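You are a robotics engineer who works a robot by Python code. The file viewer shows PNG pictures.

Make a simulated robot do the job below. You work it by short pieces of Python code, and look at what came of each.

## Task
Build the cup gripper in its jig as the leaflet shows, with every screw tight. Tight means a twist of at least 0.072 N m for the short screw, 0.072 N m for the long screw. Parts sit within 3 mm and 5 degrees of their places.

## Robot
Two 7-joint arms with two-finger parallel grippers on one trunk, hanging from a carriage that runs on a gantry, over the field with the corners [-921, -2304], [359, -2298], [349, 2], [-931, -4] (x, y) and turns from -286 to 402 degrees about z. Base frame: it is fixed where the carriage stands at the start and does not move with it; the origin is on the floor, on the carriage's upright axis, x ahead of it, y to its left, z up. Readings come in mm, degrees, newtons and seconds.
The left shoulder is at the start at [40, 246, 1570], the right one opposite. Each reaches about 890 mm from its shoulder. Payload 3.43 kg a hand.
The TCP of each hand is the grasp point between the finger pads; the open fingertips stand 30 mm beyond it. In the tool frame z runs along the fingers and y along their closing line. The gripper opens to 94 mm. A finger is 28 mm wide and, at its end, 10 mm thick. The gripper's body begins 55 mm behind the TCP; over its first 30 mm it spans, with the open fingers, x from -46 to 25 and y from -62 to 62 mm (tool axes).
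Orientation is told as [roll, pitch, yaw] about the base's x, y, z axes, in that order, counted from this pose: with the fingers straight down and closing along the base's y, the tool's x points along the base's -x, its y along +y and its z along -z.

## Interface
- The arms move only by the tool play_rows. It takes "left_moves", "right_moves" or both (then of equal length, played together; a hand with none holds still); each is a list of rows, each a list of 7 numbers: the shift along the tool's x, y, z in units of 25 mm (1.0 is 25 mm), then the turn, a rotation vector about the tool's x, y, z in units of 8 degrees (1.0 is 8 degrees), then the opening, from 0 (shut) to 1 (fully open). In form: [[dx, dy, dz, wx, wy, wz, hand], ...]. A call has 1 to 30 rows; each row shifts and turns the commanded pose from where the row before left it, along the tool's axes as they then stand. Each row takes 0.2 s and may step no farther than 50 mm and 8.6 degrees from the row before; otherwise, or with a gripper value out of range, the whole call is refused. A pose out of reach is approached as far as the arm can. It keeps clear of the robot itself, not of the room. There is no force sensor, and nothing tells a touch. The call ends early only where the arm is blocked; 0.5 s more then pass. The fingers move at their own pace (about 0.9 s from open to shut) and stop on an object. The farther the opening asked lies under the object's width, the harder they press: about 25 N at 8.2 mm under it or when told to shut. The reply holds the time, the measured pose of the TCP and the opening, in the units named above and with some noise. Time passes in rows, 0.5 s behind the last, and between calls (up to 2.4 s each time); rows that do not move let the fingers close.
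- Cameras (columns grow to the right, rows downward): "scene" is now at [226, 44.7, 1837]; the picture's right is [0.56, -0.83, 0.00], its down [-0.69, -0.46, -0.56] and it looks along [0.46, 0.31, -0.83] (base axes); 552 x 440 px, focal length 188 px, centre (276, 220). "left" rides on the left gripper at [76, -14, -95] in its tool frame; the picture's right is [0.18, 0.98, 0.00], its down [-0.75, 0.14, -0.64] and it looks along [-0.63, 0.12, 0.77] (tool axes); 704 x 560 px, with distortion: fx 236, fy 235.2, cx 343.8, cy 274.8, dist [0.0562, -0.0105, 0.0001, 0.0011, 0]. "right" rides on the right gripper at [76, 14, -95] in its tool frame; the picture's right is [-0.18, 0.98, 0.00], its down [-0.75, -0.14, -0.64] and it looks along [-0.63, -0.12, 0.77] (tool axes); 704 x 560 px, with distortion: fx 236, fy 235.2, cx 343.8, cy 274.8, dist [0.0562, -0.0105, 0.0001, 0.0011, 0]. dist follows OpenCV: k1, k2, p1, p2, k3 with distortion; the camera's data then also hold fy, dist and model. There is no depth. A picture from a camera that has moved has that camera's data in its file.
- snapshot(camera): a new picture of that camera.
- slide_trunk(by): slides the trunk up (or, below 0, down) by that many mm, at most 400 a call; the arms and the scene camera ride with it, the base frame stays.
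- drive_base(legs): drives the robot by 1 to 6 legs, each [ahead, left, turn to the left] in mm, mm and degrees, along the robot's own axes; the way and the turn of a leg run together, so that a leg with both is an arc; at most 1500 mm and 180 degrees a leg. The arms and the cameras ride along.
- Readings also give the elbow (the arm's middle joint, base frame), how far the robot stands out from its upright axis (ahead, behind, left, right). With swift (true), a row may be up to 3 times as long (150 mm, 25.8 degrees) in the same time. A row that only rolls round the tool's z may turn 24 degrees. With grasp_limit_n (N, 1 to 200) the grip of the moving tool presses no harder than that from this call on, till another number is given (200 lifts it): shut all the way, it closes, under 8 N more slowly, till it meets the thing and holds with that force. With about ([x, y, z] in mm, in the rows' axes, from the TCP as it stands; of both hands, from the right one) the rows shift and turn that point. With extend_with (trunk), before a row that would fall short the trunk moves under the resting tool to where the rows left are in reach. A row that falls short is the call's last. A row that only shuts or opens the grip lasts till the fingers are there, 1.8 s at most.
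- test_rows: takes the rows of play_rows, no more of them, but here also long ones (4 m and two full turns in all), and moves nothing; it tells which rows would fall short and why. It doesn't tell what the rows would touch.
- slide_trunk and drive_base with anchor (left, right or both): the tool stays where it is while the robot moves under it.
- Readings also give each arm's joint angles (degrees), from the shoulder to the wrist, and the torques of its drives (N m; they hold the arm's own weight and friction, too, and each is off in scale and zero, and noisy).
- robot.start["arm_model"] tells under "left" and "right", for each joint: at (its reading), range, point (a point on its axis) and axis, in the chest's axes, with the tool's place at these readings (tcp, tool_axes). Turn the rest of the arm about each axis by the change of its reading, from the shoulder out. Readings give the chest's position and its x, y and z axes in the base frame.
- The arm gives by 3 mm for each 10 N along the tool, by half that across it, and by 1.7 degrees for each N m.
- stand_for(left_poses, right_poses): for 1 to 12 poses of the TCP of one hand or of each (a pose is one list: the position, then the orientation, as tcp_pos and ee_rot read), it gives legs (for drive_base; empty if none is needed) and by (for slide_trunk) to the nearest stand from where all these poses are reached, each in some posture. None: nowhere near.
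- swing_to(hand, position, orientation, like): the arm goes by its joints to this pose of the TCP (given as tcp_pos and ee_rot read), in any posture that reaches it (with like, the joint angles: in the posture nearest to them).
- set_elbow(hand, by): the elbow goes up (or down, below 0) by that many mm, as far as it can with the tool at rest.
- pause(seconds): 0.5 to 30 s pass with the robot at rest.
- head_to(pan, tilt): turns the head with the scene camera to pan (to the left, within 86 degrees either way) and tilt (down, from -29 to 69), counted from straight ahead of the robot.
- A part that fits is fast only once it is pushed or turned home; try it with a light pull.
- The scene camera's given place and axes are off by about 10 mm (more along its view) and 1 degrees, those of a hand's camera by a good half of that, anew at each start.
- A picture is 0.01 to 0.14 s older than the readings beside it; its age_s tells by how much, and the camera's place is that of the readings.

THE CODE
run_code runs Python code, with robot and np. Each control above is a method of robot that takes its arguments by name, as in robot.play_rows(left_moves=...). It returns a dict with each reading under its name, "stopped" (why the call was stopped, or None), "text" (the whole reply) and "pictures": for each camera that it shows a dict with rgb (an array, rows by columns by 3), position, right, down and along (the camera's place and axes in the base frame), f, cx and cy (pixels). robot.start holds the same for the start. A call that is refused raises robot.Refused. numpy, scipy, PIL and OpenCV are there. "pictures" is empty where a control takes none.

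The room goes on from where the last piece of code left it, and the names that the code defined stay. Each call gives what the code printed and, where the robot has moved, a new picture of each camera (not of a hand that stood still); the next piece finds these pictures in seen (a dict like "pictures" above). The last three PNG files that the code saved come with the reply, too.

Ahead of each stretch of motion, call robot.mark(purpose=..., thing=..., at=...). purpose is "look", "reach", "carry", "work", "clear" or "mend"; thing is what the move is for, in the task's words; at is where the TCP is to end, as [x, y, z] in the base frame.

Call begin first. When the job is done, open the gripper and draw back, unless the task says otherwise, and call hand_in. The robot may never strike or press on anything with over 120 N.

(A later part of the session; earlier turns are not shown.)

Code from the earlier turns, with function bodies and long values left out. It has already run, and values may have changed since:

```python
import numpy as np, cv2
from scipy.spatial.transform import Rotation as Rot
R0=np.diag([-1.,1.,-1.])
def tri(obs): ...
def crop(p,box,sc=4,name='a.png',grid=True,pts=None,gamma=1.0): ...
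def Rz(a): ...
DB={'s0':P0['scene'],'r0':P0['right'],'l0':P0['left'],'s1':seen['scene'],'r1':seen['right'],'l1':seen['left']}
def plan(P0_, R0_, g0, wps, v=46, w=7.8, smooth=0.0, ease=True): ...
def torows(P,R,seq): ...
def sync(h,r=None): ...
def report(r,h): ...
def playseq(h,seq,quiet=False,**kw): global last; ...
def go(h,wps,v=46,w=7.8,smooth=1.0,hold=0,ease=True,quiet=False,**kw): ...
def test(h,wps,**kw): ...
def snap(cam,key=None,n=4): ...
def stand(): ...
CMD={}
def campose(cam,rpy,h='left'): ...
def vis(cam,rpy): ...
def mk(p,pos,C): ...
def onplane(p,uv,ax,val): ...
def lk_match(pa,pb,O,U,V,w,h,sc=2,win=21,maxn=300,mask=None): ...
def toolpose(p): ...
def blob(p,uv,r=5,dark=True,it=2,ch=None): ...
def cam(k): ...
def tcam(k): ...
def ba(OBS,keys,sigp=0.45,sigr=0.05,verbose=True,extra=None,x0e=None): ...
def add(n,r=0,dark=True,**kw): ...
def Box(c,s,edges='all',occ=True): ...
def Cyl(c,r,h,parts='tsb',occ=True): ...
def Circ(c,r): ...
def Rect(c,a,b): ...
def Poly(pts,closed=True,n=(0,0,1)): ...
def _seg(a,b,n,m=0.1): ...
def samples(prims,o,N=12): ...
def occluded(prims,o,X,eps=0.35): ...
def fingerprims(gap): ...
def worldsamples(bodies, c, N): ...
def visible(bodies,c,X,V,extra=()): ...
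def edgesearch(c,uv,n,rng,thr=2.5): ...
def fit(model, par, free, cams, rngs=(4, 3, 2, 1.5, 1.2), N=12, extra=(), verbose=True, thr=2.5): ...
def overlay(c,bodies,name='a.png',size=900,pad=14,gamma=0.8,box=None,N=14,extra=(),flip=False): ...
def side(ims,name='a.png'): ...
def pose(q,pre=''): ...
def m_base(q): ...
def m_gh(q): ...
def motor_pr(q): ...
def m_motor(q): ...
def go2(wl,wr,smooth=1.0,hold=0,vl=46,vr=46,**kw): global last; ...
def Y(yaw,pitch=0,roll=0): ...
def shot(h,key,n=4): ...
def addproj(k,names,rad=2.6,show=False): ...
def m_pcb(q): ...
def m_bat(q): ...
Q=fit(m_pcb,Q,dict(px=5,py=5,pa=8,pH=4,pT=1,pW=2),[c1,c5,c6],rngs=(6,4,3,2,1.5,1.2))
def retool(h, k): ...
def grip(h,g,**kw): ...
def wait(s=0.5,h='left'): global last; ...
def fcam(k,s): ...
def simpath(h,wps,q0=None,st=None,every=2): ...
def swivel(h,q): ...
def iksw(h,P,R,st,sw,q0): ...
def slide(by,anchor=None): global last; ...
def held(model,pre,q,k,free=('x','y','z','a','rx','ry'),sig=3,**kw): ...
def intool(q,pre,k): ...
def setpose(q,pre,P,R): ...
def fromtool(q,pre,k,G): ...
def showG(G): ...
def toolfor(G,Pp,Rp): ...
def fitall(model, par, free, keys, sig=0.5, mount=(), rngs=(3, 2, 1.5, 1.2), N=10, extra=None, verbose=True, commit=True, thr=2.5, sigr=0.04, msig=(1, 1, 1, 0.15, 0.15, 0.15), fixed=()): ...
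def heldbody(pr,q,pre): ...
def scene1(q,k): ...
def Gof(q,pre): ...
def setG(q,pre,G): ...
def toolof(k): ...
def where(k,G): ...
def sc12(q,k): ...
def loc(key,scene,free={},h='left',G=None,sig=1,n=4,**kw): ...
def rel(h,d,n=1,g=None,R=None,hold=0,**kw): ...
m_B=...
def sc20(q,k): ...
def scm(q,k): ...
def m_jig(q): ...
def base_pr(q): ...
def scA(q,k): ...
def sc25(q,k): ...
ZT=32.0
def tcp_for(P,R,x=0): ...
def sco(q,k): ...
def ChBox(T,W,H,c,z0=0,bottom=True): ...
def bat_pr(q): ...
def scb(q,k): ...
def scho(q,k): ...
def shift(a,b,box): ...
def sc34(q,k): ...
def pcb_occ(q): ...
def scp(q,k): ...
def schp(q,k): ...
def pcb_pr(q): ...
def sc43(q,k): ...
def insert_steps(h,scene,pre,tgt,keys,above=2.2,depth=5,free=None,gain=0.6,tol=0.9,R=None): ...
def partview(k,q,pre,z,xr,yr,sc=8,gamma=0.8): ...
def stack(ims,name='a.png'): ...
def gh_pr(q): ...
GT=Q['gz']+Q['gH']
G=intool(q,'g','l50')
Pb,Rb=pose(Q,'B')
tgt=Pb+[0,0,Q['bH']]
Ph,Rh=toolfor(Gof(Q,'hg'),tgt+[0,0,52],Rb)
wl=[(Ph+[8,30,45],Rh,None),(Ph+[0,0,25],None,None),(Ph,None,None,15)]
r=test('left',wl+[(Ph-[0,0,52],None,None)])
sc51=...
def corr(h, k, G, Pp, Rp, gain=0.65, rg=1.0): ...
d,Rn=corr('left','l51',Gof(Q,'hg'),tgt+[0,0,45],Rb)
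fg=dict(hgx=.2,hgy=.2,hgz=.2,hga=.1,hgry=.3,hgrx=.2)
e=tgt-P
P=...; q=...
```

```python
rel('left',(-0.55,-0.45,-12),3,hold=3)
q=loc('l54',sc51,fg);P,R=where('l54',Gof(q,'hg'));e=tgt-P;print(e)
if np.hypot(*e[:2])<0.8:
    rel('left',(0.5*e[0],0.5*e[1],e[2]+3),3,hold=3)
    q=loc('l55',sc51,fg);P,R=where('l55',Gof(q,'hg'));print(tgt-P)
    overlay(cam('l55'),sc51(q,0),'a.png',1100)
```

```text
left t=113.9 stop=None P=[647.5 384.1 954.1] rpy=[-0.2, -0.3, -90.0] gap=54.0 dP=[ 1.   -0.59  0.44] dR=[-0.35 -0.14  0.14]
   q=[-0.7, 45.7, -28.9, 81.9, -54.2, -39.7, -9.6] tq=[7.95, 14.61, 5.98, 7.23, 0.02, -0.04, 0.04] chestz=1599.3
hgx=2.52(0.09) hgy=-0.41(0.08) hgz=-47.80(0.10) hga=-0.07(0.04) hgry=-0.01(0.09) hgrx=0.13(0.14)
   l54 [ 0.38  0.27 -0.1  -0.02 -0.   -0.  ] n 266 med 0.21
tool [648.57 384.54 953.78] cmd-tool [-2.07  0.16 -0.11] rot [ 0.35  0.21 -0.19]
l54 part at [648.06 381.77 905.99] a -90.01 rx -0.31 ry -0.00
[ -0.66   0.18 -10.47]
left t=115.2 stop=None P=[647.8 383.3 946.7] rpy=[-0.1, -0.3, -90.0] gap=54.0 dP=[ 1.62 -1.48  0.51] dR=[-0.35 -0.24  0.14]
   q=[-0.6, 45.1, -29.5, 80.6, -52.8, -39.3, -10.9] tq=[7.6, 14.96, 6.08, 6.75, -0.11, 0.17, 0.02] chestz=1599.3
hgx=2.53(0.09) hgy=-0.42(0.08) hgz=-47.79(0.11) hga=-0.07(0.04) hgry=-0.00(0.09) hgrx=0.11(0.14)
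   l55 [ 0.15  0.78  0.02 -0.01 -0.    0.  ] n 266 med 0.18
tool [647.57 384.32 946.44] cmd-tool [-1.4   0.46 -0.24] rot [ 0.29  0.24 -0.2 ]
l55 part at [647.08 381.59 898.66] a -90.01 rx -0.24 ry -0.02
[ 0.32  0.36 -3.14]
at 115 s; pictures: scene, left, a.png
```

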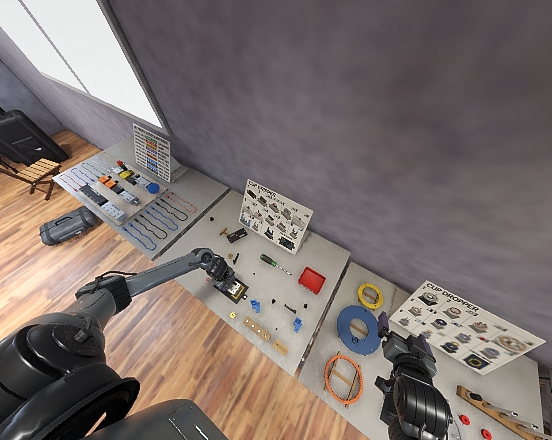

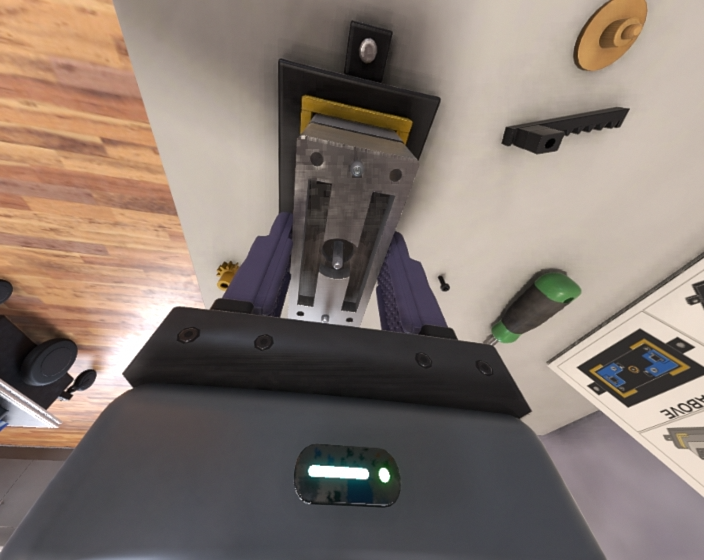

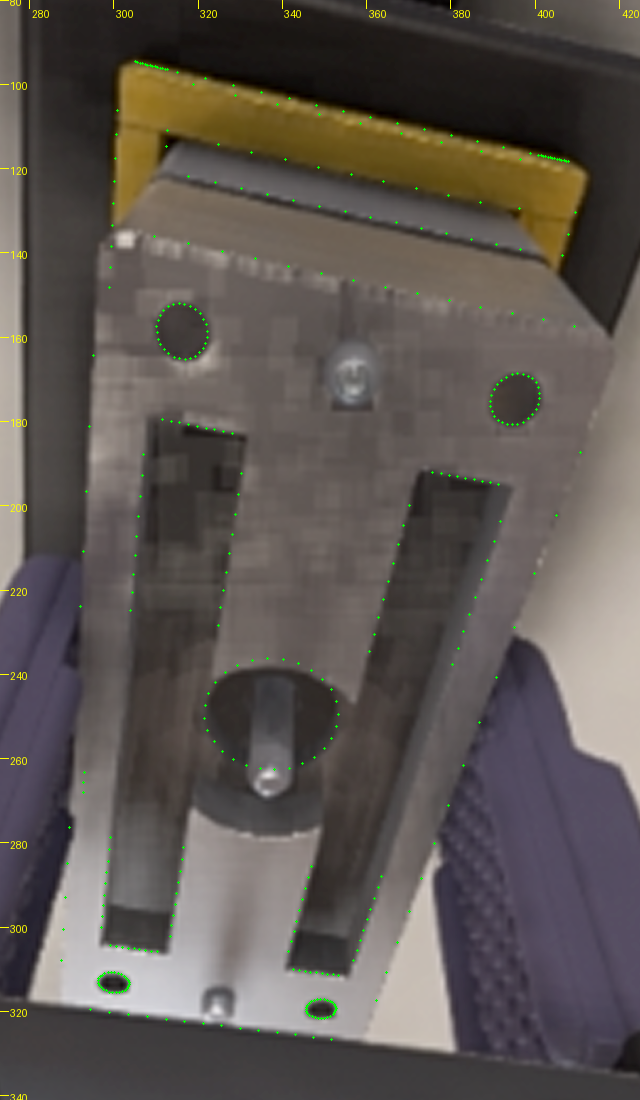

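```python
rel('left',(0.15,0.15,-5.5),3,hold=2)
q=loc('l56',sc51,dict(fg,hgz=.5,hgry=1));P,R=where('l56',Gof(q,'hg'));print(tgt-P)
overlay(cam('l56'),sc51(q,0),'a.png',900,box=(280,85,430,200))
```

```text
left t=116.4 stop=None P=[646.1 384.1 943.2] rpy=[-0.2, 0.2, -89.9] gap=54.0 dP=[-0.23 -0.83  2.51] dR=[ 0.15 -0.14  0.24]
   q=[-0.2, 44.7, -30.0, 79.8, -52.2, -39.7, -11.5] tq=[6.5, 13.69, 5.26, 5.11, 0.24, 0.08, 0.03] chestz=1599.4
hgx=2.52(0.11) hgy=-0.40(0.08) hgz=-47.78(0.12) hga=-0.08(0.04) hgry=0.02(0.10) hgrx=0.14(0.14)
   l56 [ 1.    0.47  0.73 -0.   -0.    0.01] n 264 med 0.19
tool [648.13 384.5  943.29] cmd-tool [-1.81  0.44 -2.6 ] rot [-0.06  0.11 -0.2 ]
l56 part at [647.55 382.07 895.51] a -90.02 rx 0.13 ry 0.09
[-0.14 -0.12  0.01]
at 116 s; pictures: scene, left, a.png
```

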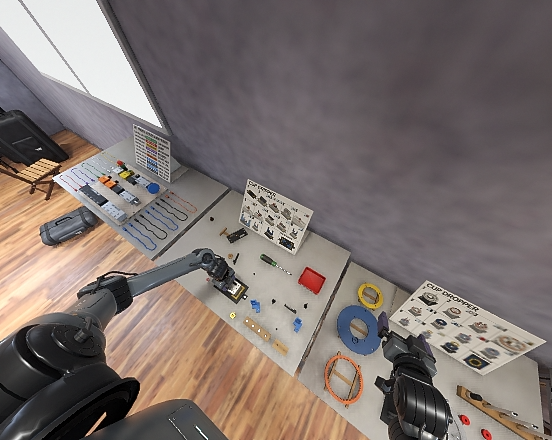

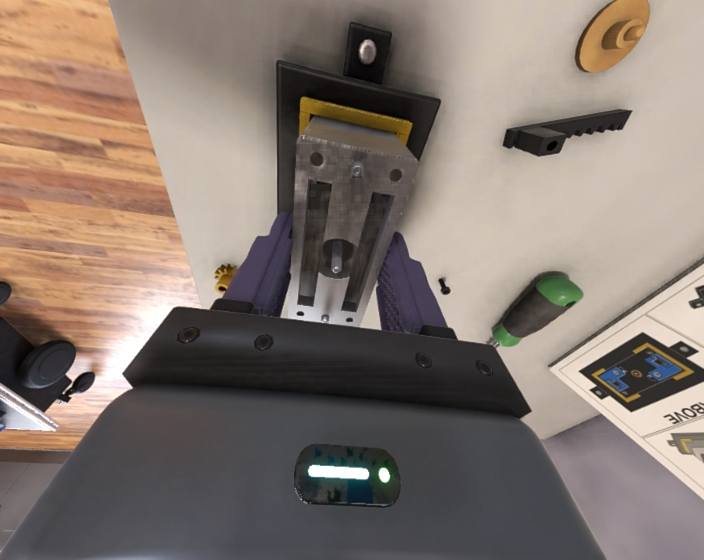

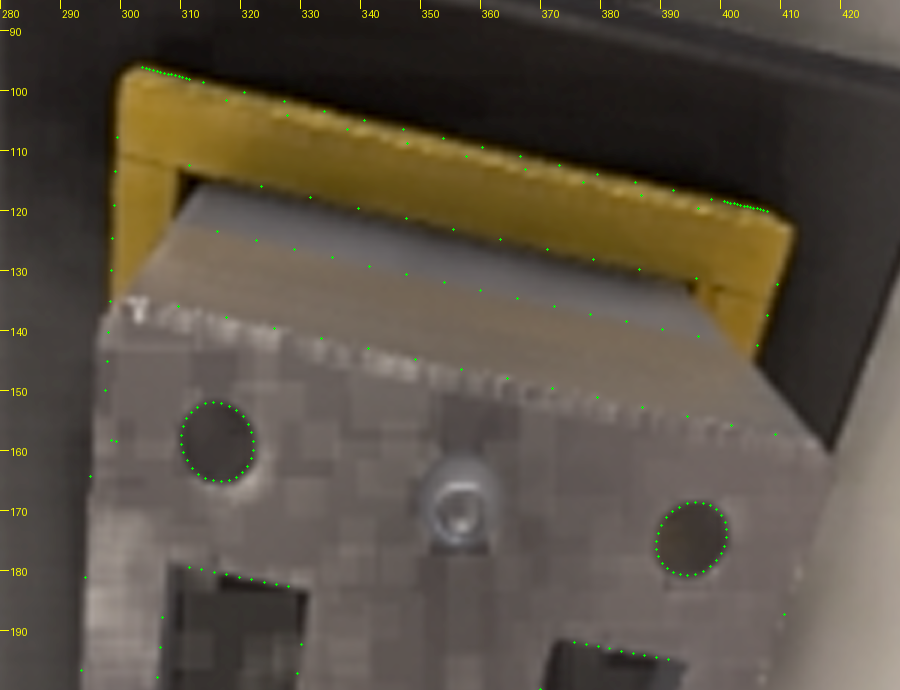

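```python
robot.mark(purpose='clear',thing='gear housing (light grey)',at=(CMD['left'][0]+[0,0,50]).tolist())
rel('left',(0,0,1.5),1,g=70,hold=2,quiet=True)
go('left',[(CMD['left'][0]+[0,0,50],None,60,30)],hold=2)
Q.update(Gx=647.55,Gy=382.07,Gz=895.5,Ga=-89.9)
def m_G(q): return [(gh_pr(q),*pose(q,'G'))]
def m_shaft(q): return [([Cyl((0,0,0),3.0,q['Sh'],'s')],np.array([q['Sx'],q['Sy'],922.]),np.eye(3))]
Q.update(Sx=647.5,Sy=382.1,Sh=15)
def sc57(q,k): return m_jig(q)+m_G(q)+m_shaft(q)
q=loc('l57',sc57,dict(Gx=.5,Gy=.5,Ga=.3,Sx=.5,Sy=.5));Q.update({k:v for k,v in q.items() if k!='_tool'})
overlay(cam('l57'),sc57(q,0),'a.png',1000)
def brg_pr(q): return [Cyl((0,0,0),q['rR'],q['rH']),Circ((0,0,q['rH']),q['ri'])]
def m_brg(q): return [(brg_pr(q),*pose(q,'r'))]
Q.update(rx=607,ry=511,rz=848.2,rR=9.5,rH=6,ri=3.3)
print(tri([(cam('l25'),(549.5,137.5)),(cam('l34'),(305,20)),(cam('l49'),(21,214))]))
side([crop(DB['l25'],(520,110,580,170),9,None),crop(DB['l34'],(275,0,335,60),9,None),crop(DB['l49'],(0,185,60,245),9,None)],'b.png')
side([crop(DB['l10'],(20,115,100,180),8,None),crop(DB['l47'],(215,205,265,255),10,None),crop(DB['l1'],(300,105,350,155),10,None)],'c.png')
```

```text
left t=118.4 stop=None P=[647.9 384.8 992.2] rpy=[-0.1, 0.2, -90.0] gap=59.8 dP=[ 1.57 -0.13  0.01] dR=[ 0.15 -0.24  0.14]
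   q=[-1.9, 48.9, -26.1, 89.4, -61.0, -40.9, -2.2] tq=[7.14, 14.33, 5.71, 5.66, -0.16, 0.05, 0.01] chestz=1599.3
Gx=647.59(0.13) Gy=382.04(0.09) Ga=-90.02(0.06) Sx=647.27(0.16) Sy=382.06(0.49)
   l57 [ 0.2   0.87  0.4  -0.    0.    0.01] n 290 med 0.15
tool [648.62 385.54 992.21] cmd-tool [-2.29 -0.61 -0.02] rot [-0.06  0.34 -0.18]
(array([607.1 , 513.43, 851.44]), [array([-1.2,  0.8]), array([-1. , -0.4]), array([ 0.3, -0.2])])
at 118 s; pictures: scene, left, a.png, b.png, c.png
```

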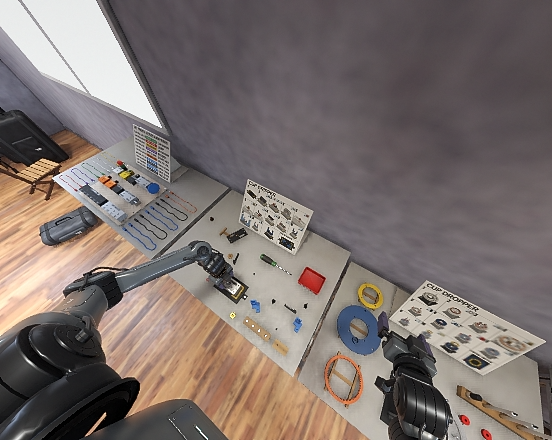

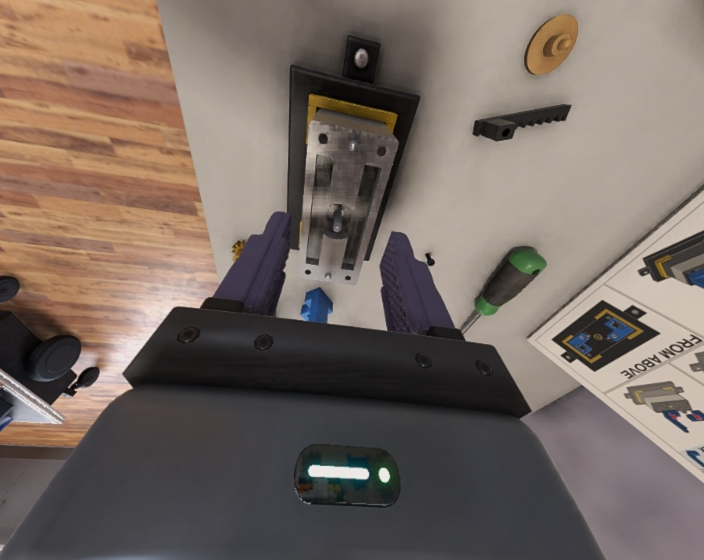

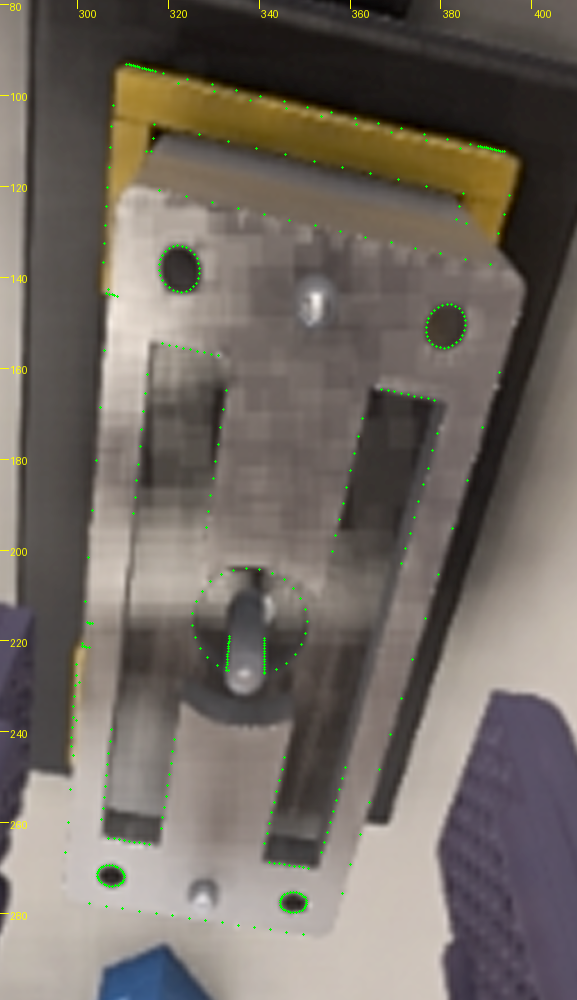

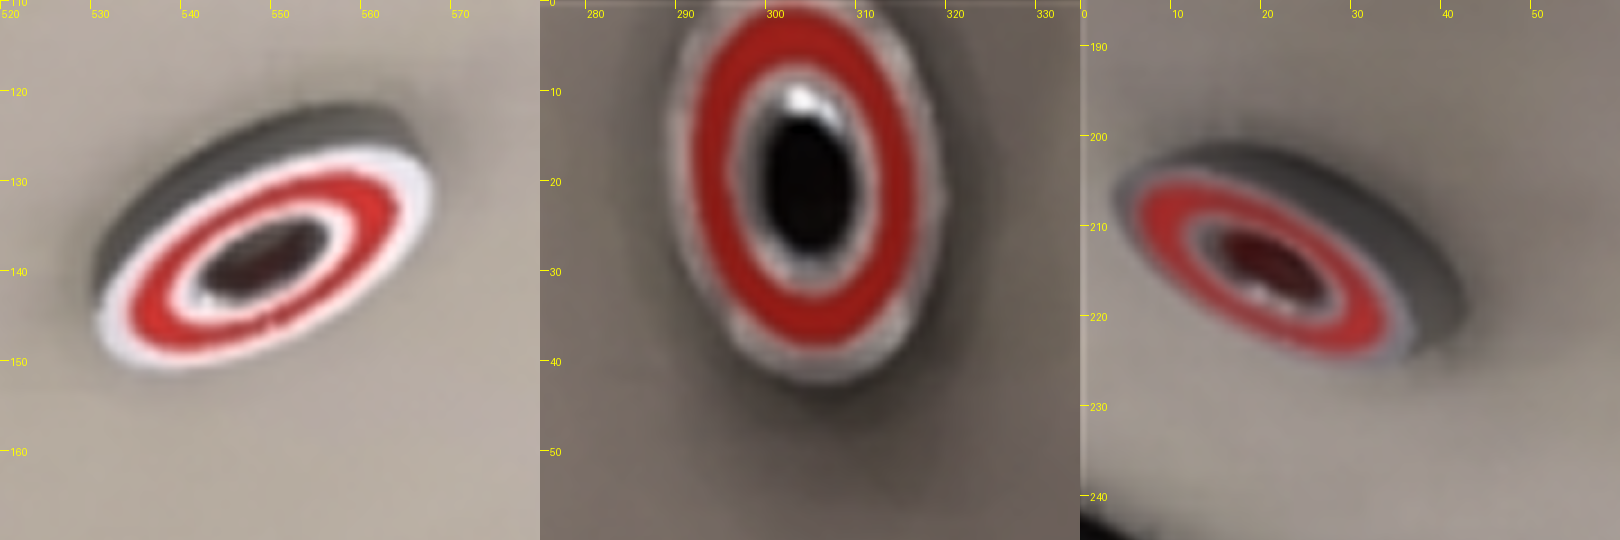

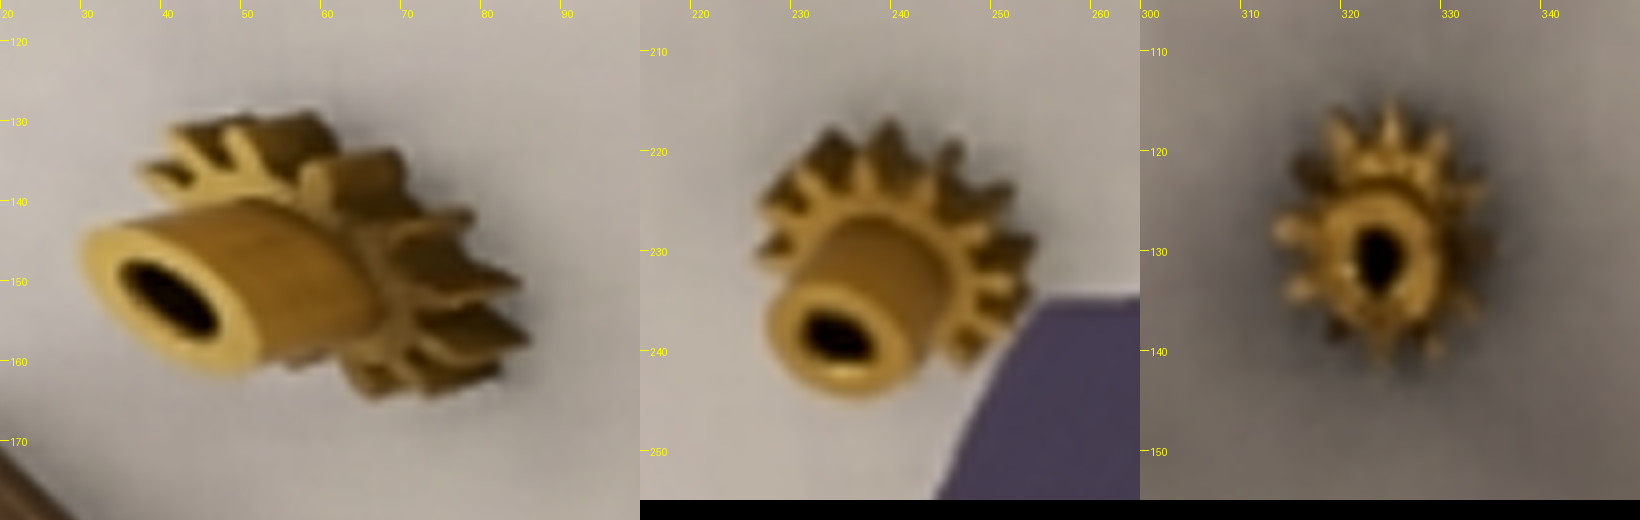

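```python
def brg_pr(q): return [Cyl((0,0,0),q['rR'],q['rH'],'tb'),Circ((0,0,q['rH']),q['r1']),Circ((0,0,q['rH']),q['r2'])]
Q.update(rx=607.1,ry=513.2,rz=847,rH=5,rR=9.5,r1=7.8,r2=5.0)
ks=['l25','l26','l29','l34','l38','l49','l50']
q=fitall(lambda q,k:m_brg(q),Q,dict(rx=1,ry=1,rz=1,rH=1,rR=.5,r1=.5,r2=.5),ks,sig=0.5,commit=False,rngs=(2,1.5,1.2,1))
Q.update(q)
side([overlay(cam(k),m_brg(Q),None,400) for k in('l25','l38','l49')],'a.png')
retool('left','l57')
RR=Y(-90);Tg=tcp_for((Q['rx'],Q['ry'],849.0),RR)
robot.mark(purpose='reach',thing='bearing',at=Tg.tolist())
wl=[(Tg+[5,-25,105],RR,34),(Tg+[0,0,55],None,None),(Tg+[0,0,22],None,None,20)]
test('left',wl+[(Tg,None,None)]);go('left',wl,hold=3)
q=loc('l58',lambda q,k:m_brg(q)+m_jig(q),dict(rx=.5,ry=.5),sig=0.8)
overlay(cam('l58'),m_brg(q)+m_jig(q),'b.png',900)
```

```text
rx=607.21(0.22) ry=513.17(0.26) rz=848.32(0.35) rH=4.84(0.10) rR=9.42(0.03) r1=7.59(0.03) r2=5.26(0.03)
   l25 [-0.29 -0.2  -0.52 -0.01  0.    0.01] n 70 med 0.10
   l26 [ 0.15 -0.02 -0.12 -0.   -0.   -0.  ] n 70 med 0.11
   l29 [ 0.07 -0.28 -0.33 -0.01 -0.   -0.  ] n 70 med 0.10
   l34 [-0.03  0.55  0.24  0.01  0.   -0.  ] n 60 med 0.08
   l38 [ 0.54  0.04  0.04  0.   -0.01 -0.01] n 63 med 0.10
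   l49 [-0.46 -0.08  0.35 -0.01  0.01 -0.01] n 67 med 0.12
   l50 [0. 0. 0. 0. 0. 0.] n 0 med 0.00
7 rows: every row is in reach
left t=120.5 stop=None P=[604.3 512.  903.2] rpy=[-0.2, -0.2, -90.0] gap=33.8 dP=[-3.29 -1.17  0.2 ] dR=[-0.2  0.2 -0. ]
   q=[-2.5, 48.8, -28.3, 61.6, -44.6, -23.0, -28.1] tq=[5.59, 18.77, 4.88, 3.36, 0.08, 0.02, 0.04] chestz=1598.9
rx=607.09(0.13) ry=513.66(0.25)
   l58 [ 0.97  0.23 -0.25  0.   -0.    0.  ] n 104 med 0.08
tool [605.27 512.35 902.81] cmd-tool [2.32 0.82 0.19] rot [ 0.21 -0.35 -0.06]
at 121 s; pictures: scene, left, a.png, b.png
```

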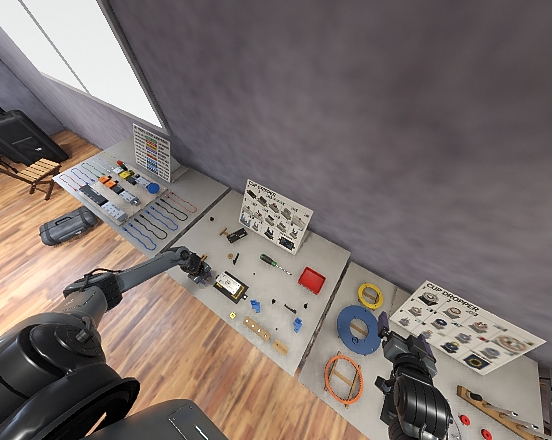

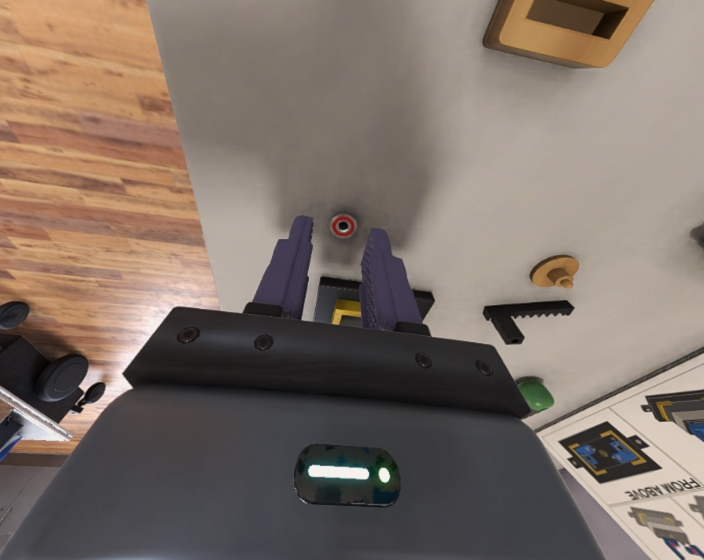

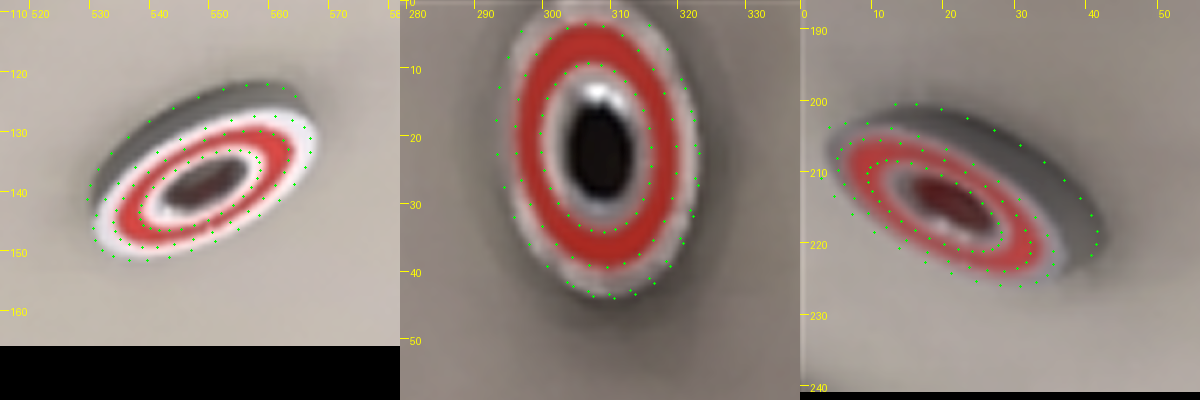

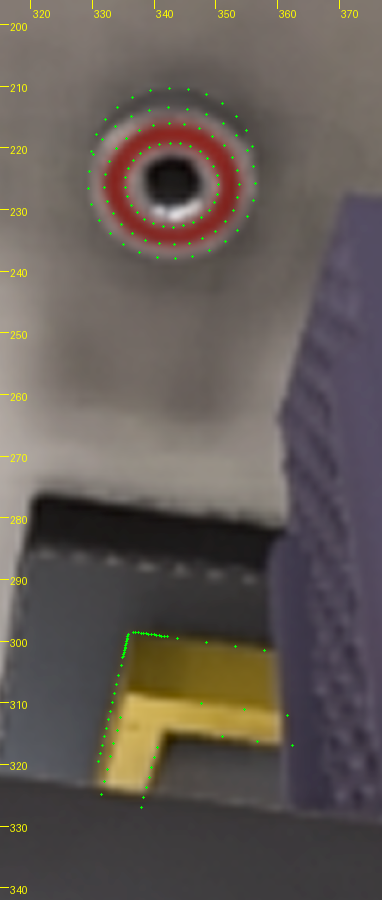

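```python
Q.update(rx=q['rx'],ry=q['ry'])
retool('left','l58')
Tg=tcp_for((Q['rx'],Q['ry'],848.7),RR)
go('left',[(Tg+[-0.3,0,3],RR,None,12),(Tg+[-0.3,0,0],None,None,3)],hold=3)
scr=lambda q,k:m_brg(q)+m_jig(q)
q=loc('l59',scr,sig=0.8);showG(intool(Q,'r','l59'))
grip('left',8,quiet=True);wait(0.5)
q=loc('l60',scr,dict(rx=2,ry=2),sig=0.5);G=intool(q,'r','l60');showG(G)
side([overlay(cam(k),m_brg(qq),None,600,pad=22,gamma=0.6) for k,qq in(('l59',Q),('l60',q))])
```

```text
left t=122.0 stop=None P=[608.1 515.2 881.6] rpy=[0.0, 0.0, -90.0] gap=33.8 dP=[0.93 1.54 0.9 ] dR=[ 0.  0. -0.]
   q=[0.7, 45.6, -30.3, 54.4, -41.8, -21.4, -32.4] tq=[5.45, 18.86, 4.53, 3.14, -0.04, -0.08, 0.05] chestz=1598.9

   l59 [ 0.48 -0.08 -0.63  0.   -0.   -0.01] n 90 med 0.08
tool [608.64 514.21 880.95] cmd-tool [-1.48 -0.55 -0.25] rot [-0.04  0.11 -0.06]
in tool [-0.57 -1.62 32.63] [-0.04  0.11 89.94]
left t=123.3 stop=None P=[608.  515.2 881.6] rpy=[0.0, 0.1, -90.0] gap=17.8 dP=[0.83 1.54 0.9 ] dR=[ 0.1  0.  -0. ]
   q=[0.7, 45.6, -30.3, 54.4, -41.8, -21.4, -32.4] tq=[5.84, 18.46, 4.55, 2.89, -0.02, 0.01, 0.04] chestz=1598.9
rx=607.19(0.15) ry=513.81(0.25)
   l60 [-0.36  0.25 -0.37  0.    0.   -0.  ] n 75 med 0.09
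tool [607.74 514.54 881.22] cmd-tool [-0.58 -0.88 -0.52] rot [-0.04  0.1  -0.07]
in tool [-0.75 -0.61 32.89] [-0.04  0.1  89.93]
at 123 s; pictures: scene, left, a.png
```

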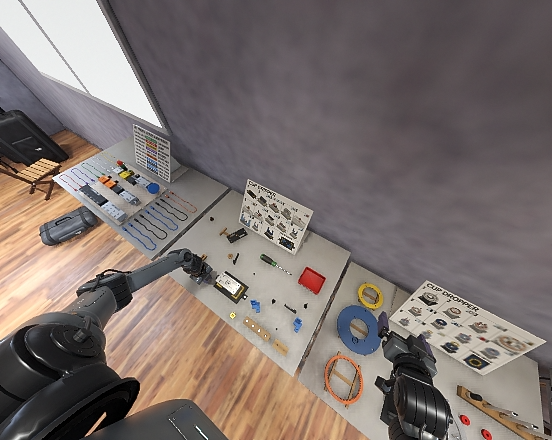

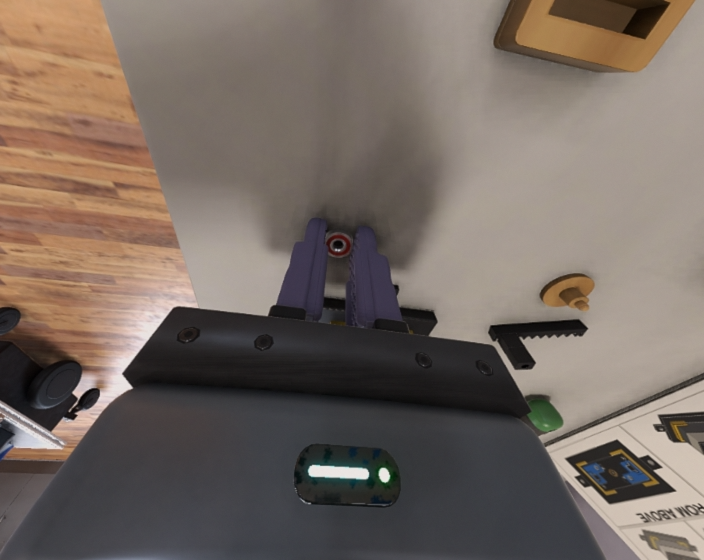

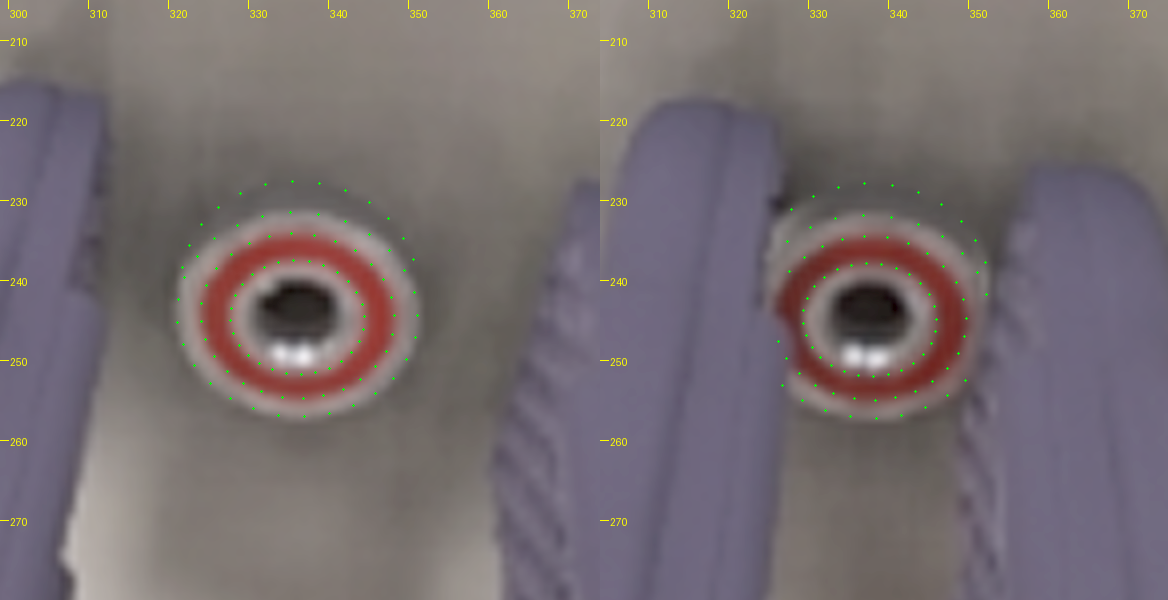

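```python
setG(Q,'hr',(np.array([-0.7,-0.5,32.8]),R0.T))
Pg,Rg=pose(Q,'G');tgt=np.array([Q['Sx'],Q['Sy'],938.0])
Ph,Rh=toolfor(Gof(Q,'hr'),tgt+[0,0,14],Rz(-90))
robot.mark(purpose='carry',thing='bearing',at=(Ph-[0,0,23]).tolist())
retool('left','l60')
go('left',[(CMD['left'][0]+[0,0,45],None,None,30)],quiet=True)
shot('left','l61')
schr=lambda q,k:[heldbody(brg_pr(q),q,'hr')]
q=fitall(schr,Q,dict(hrx=1,hry=1,hrrx=3,hrry=3),['l61'],verbose=0.5)
if abs(q['hrx']-Q['hrx'])<0.8:
    wl=[(np.array([612,490,1005.]),None,None),(Ph+[0,10,25],Rh,None),(Ph+[0,0,18],None,None),(Ph,None,None,12)]
    go('left',wl,hold=4)
    def sc62(q,k): return m_jig(q)+m_G(q)+m_shaft(q)+[heldbody(brg_pr(q),q,'hr')]
    q=loc('l62',sc62,dict(hrx=.3,hry=.3),G='hr');print(tgt)
    overlay(cam('l62'),sc62(q,0),'a.png',1100)
```

```text
hrx=0.71(0.11) hry=-0.56(0.14) hrrx=0.20(1.48) hrry=0.22(0.99)
left t=126.4 stop=None P=[646.3 381.7 984.6] rpy=[0.0, 0.0, -90.0] gap=17.8 dP=[-1.47 -1.06 -0.2 ] dR=[ 0.  0. -0.]
   q=[-2.3, 48.0, -26.2, 88.9, -59.7, -41.4, -3.4] tq=[6.55, 15.29, 5.68, 6.2, -0.05, 0.0, 0.05] chestz=1598.3
hrx=0.76(0.07) hry=-0.60(0.07)
   l62 [ 1.18  1.06 -0.67 -0.02 -0.01  0.01] n 265 med 0.13
tool [647.97 381.48 984.37] cmd-tool [-0.2   1.28  0.43] rot [-0.    0.02 -0.03]
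l62 part at [647.39 380.72 951.57] a -89.97 rx 0.00 ry -0.02
[647.27 382.06 938.  ]
at 126 s; pictures: scene, left, a.png
```

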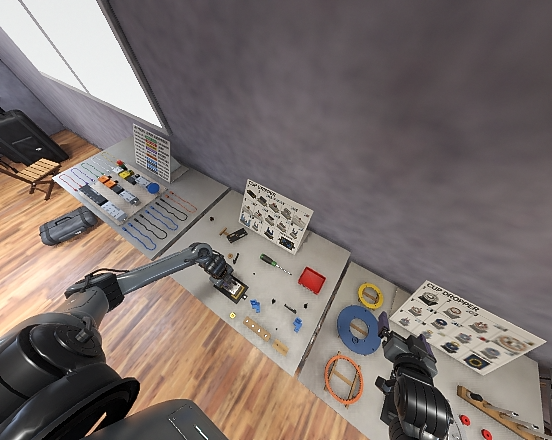

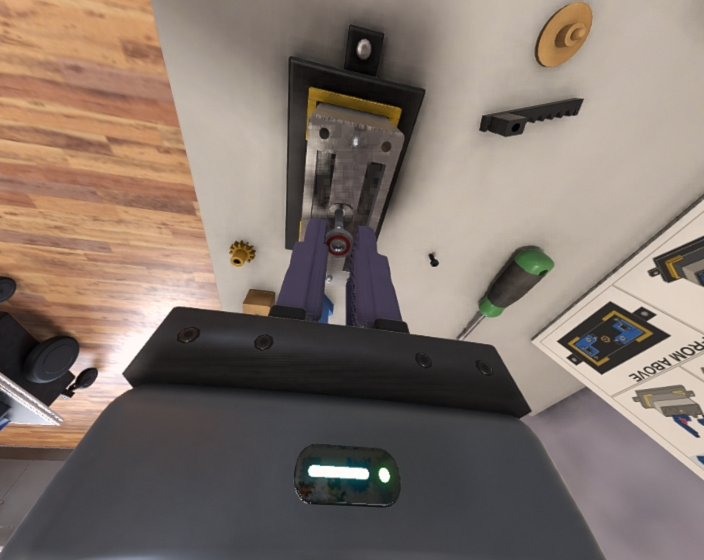

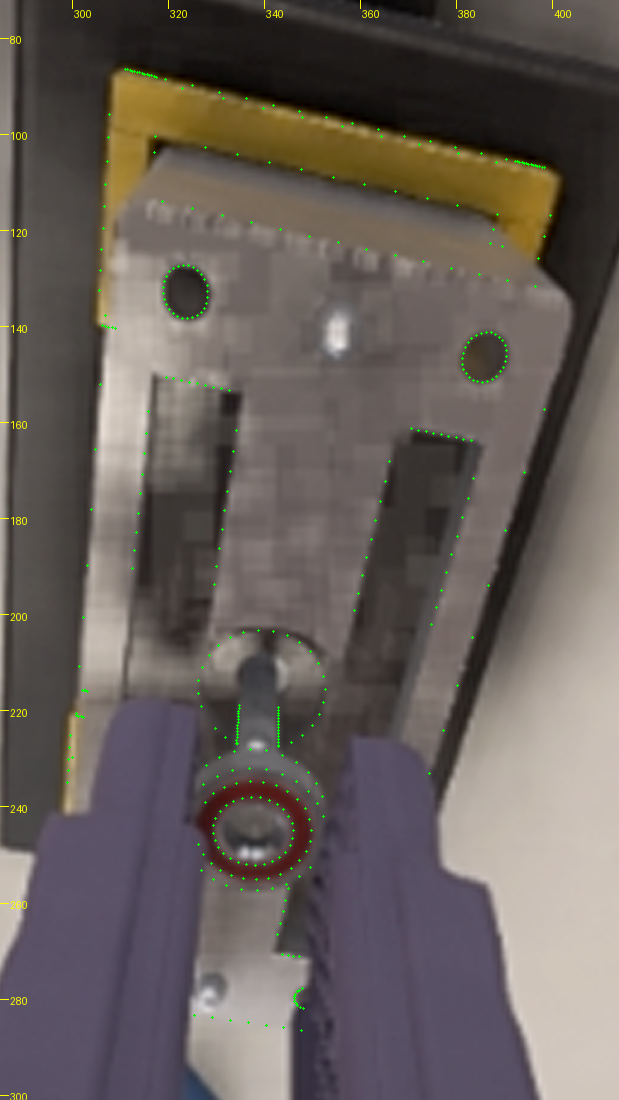

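```python
Q.update(hrx=0.73,hry=-0.58)
q,k=insert_steps('left',sc62,'hr',tgt,['l62','l63','l64'],above=2.5,depth=5,free={'hrx':.1,'hry':.1},tol=0.8)
side([overlay(cam(kk),sc62(dict(q,_tool=toolof(kk)),0),None,700,box=(305,200,375,275),gamma=0.6) for kk in('l63',k)])
```

```text
l62 part at [647.4  380.75 951.57] a -89.97 rx 0.00 ry -0.02
hrx=0.75(0.06) hry=-0.59(0.06)
   l63 [ 0.85  0.8  -0.3  -0.03 -0.01 -0.01] n 241 med 0.14
tool [648.16 382.57 974.3 ] cmd-tool [-0.47  0.97 -0.27] rot [-0.09  0.04 -0.06]
l63 part at [647.59 381.87 941.5 ] a -89.94 rx 0.09 ry -0.04
err [-0.32  0.19 -3.5 ]
left t=129.0 stop=None P=[646.9 383.1 963.7] rpy=[0.0, 0.1, -90.0] gap=17.8 dP=[-0.59 -0.55 -1.83] dR=[ 0.1  0.  -0. ]
   q=[-1.8, 46.6, -27.8, 85.3, -56.0, -40.9, -7.2] tq=[6.39, 14.46, 5.56, 6.51, -0.13, 0.05, 0.05] chestz=1598.3
hrx=0.78(0.17) hry=-0.59(0.07) hrz=-32.82(0.27)
   l64 [ 0.65  0.47  0.51 -0.01  0.    0.01] n 225 med 0.11
tool [647.23 382.18 965.21] cmd-tool [0.25 1.47 0.32] rot [-0.09  0.1   0.04]
l64 part at [646.7  381.45 932.39] a -90.04 rx 0.09 ry -0.10
err [0.57 0.6  5.61]
at 129 s; pictures: scene, left, a.png
```

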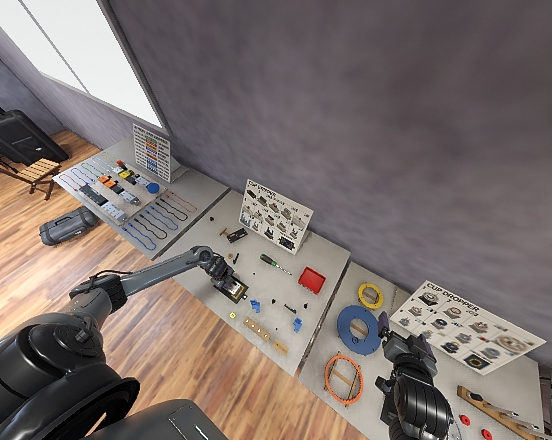

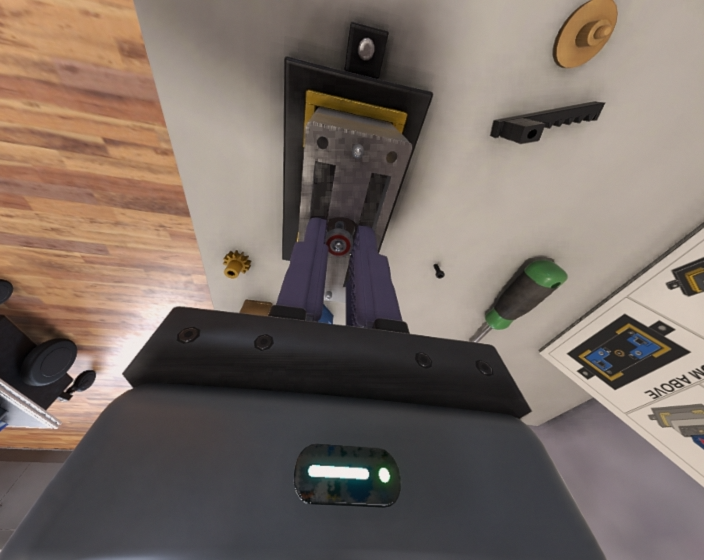

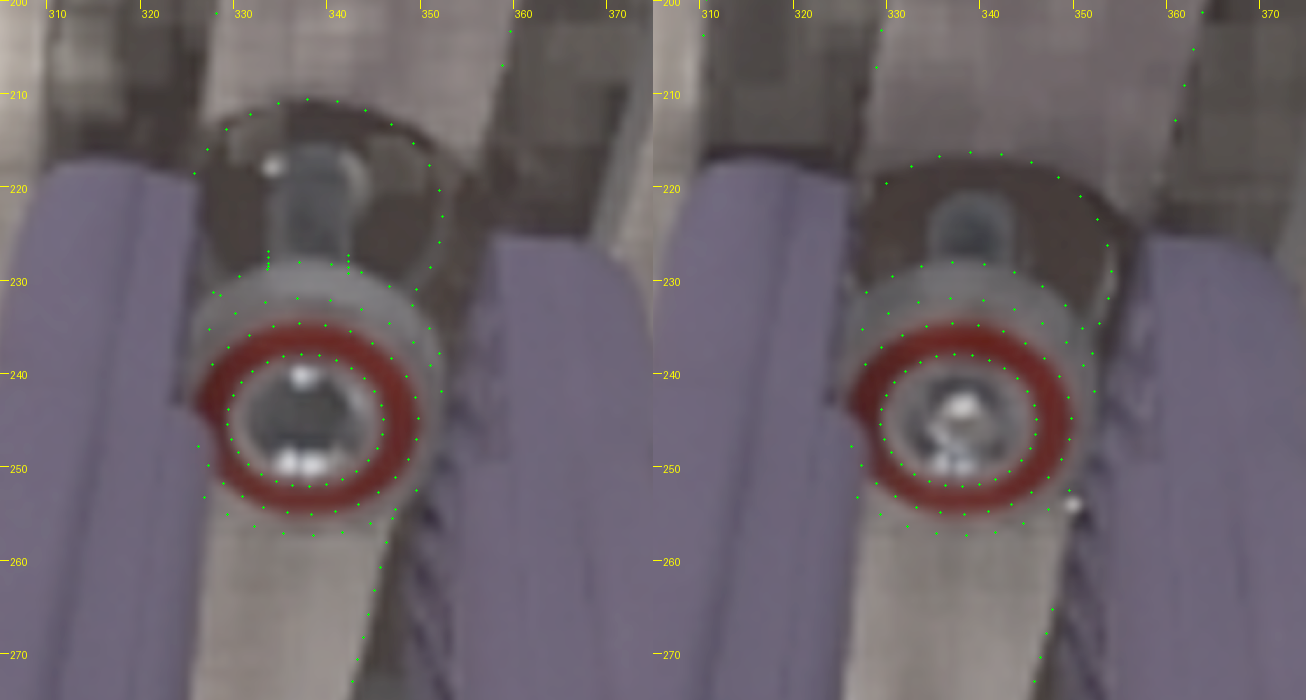

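```python
rel('left',(0.4,0.4,-3.3),2,hold=1,quiet=True)
robot.mark(purpose='clear',thing='bearing',at=(CMD['left'][0]+[0,0,35]).tolist())
grip('left',32,quiet=True)
go('left',[(CMD['left'][0]+[0,0,35],None,None,25)],hold=2)
Q.update(Rx=647.5,Ry=382.05,Rz=913.2)
def m_R(q): return [([Circ((0,0,q['rH']),q['r1']),Circ((0,0,q['rH']),q['r2'])],*pose(q,'R'))]
def sc65(q,k): return m_jig(q)+m_G(q)+m_shaft(q)
q=loc('l65',sc65,dict(Sx=.5))
c=cam('l65');side([crop(c,(305,185,375,255),11,None,gamma=0.6),overlay(c,m_R(Q)+m_shaft(q),None,770,box=(305,185,375,255),gamma=0.6)])
```

```text
left t=131.4 stop=None P=[646.7 383.1 997.6] rpy=[0.0, 0.0, -90.0] gap=31.7 dP=[-1.19 -0.95  0.37] dR=[0. 0. 0.]
   q=[-2.7, 49.3, -25.3, 91.3, -62.0, -41.3, -0.8] tq=[7.05, 14.32, 5.67, 5.72, -0.15, 0.1, 0.01] chestz=1598.2
Sx=647.37(0.11)
   l65 [ 1.16  0.11  0.31 -0.04 -0.01 -0.02] n 253 med 0.13
tool [647.32 382.32 997.59] cmd-tool [ 0.57  1.73 -0.36] rot [-0.06  0.07 -0.04]
at 131 s; pictures: scene, left, a.png
```

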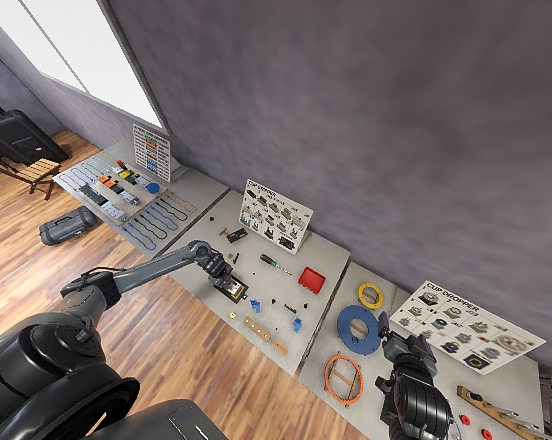

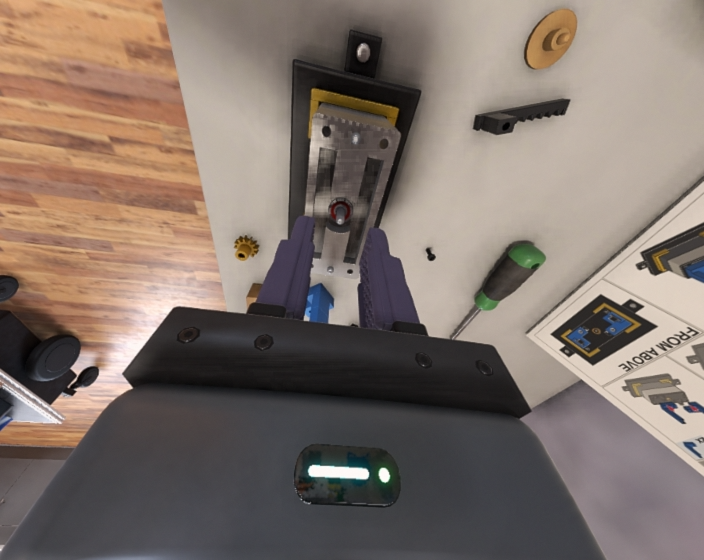

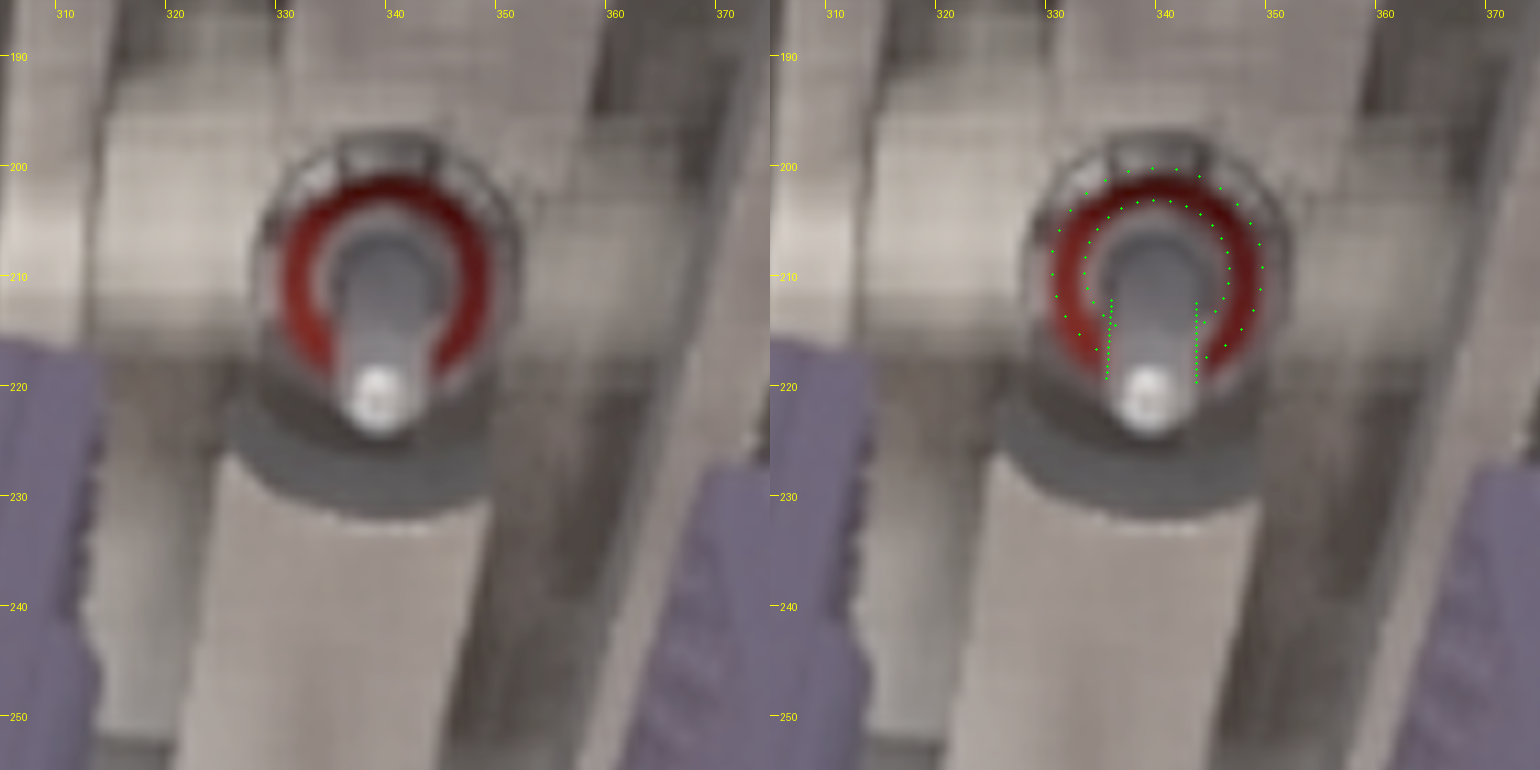

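```python
Q.update(Sx=q['Sx'])
print('shaft tip',onplane(cam('l65'),(339.4,221.3),1,382.05))
side([crop(DB['l32'],(415,45,495,205),6,None,gamma=0.5),crop(DB['l30'],(405,40,475,190),6.4,None,gamma=0.5)],'a.png')
stack([crop(DB['l12'],(525,95,704,175),8,None,gamma=0.45),crop(DB['l45'],(515,35,675,100),9,None,gamma=0.45)],'b.png')
crop(DB['l59'],(480,305,600,380),11,'c.png',gamma=0.45)
```

```text
shaft tip [647.19 382.05 938.03]
at 131 s; pictures: a.png, b.png, c.png
```

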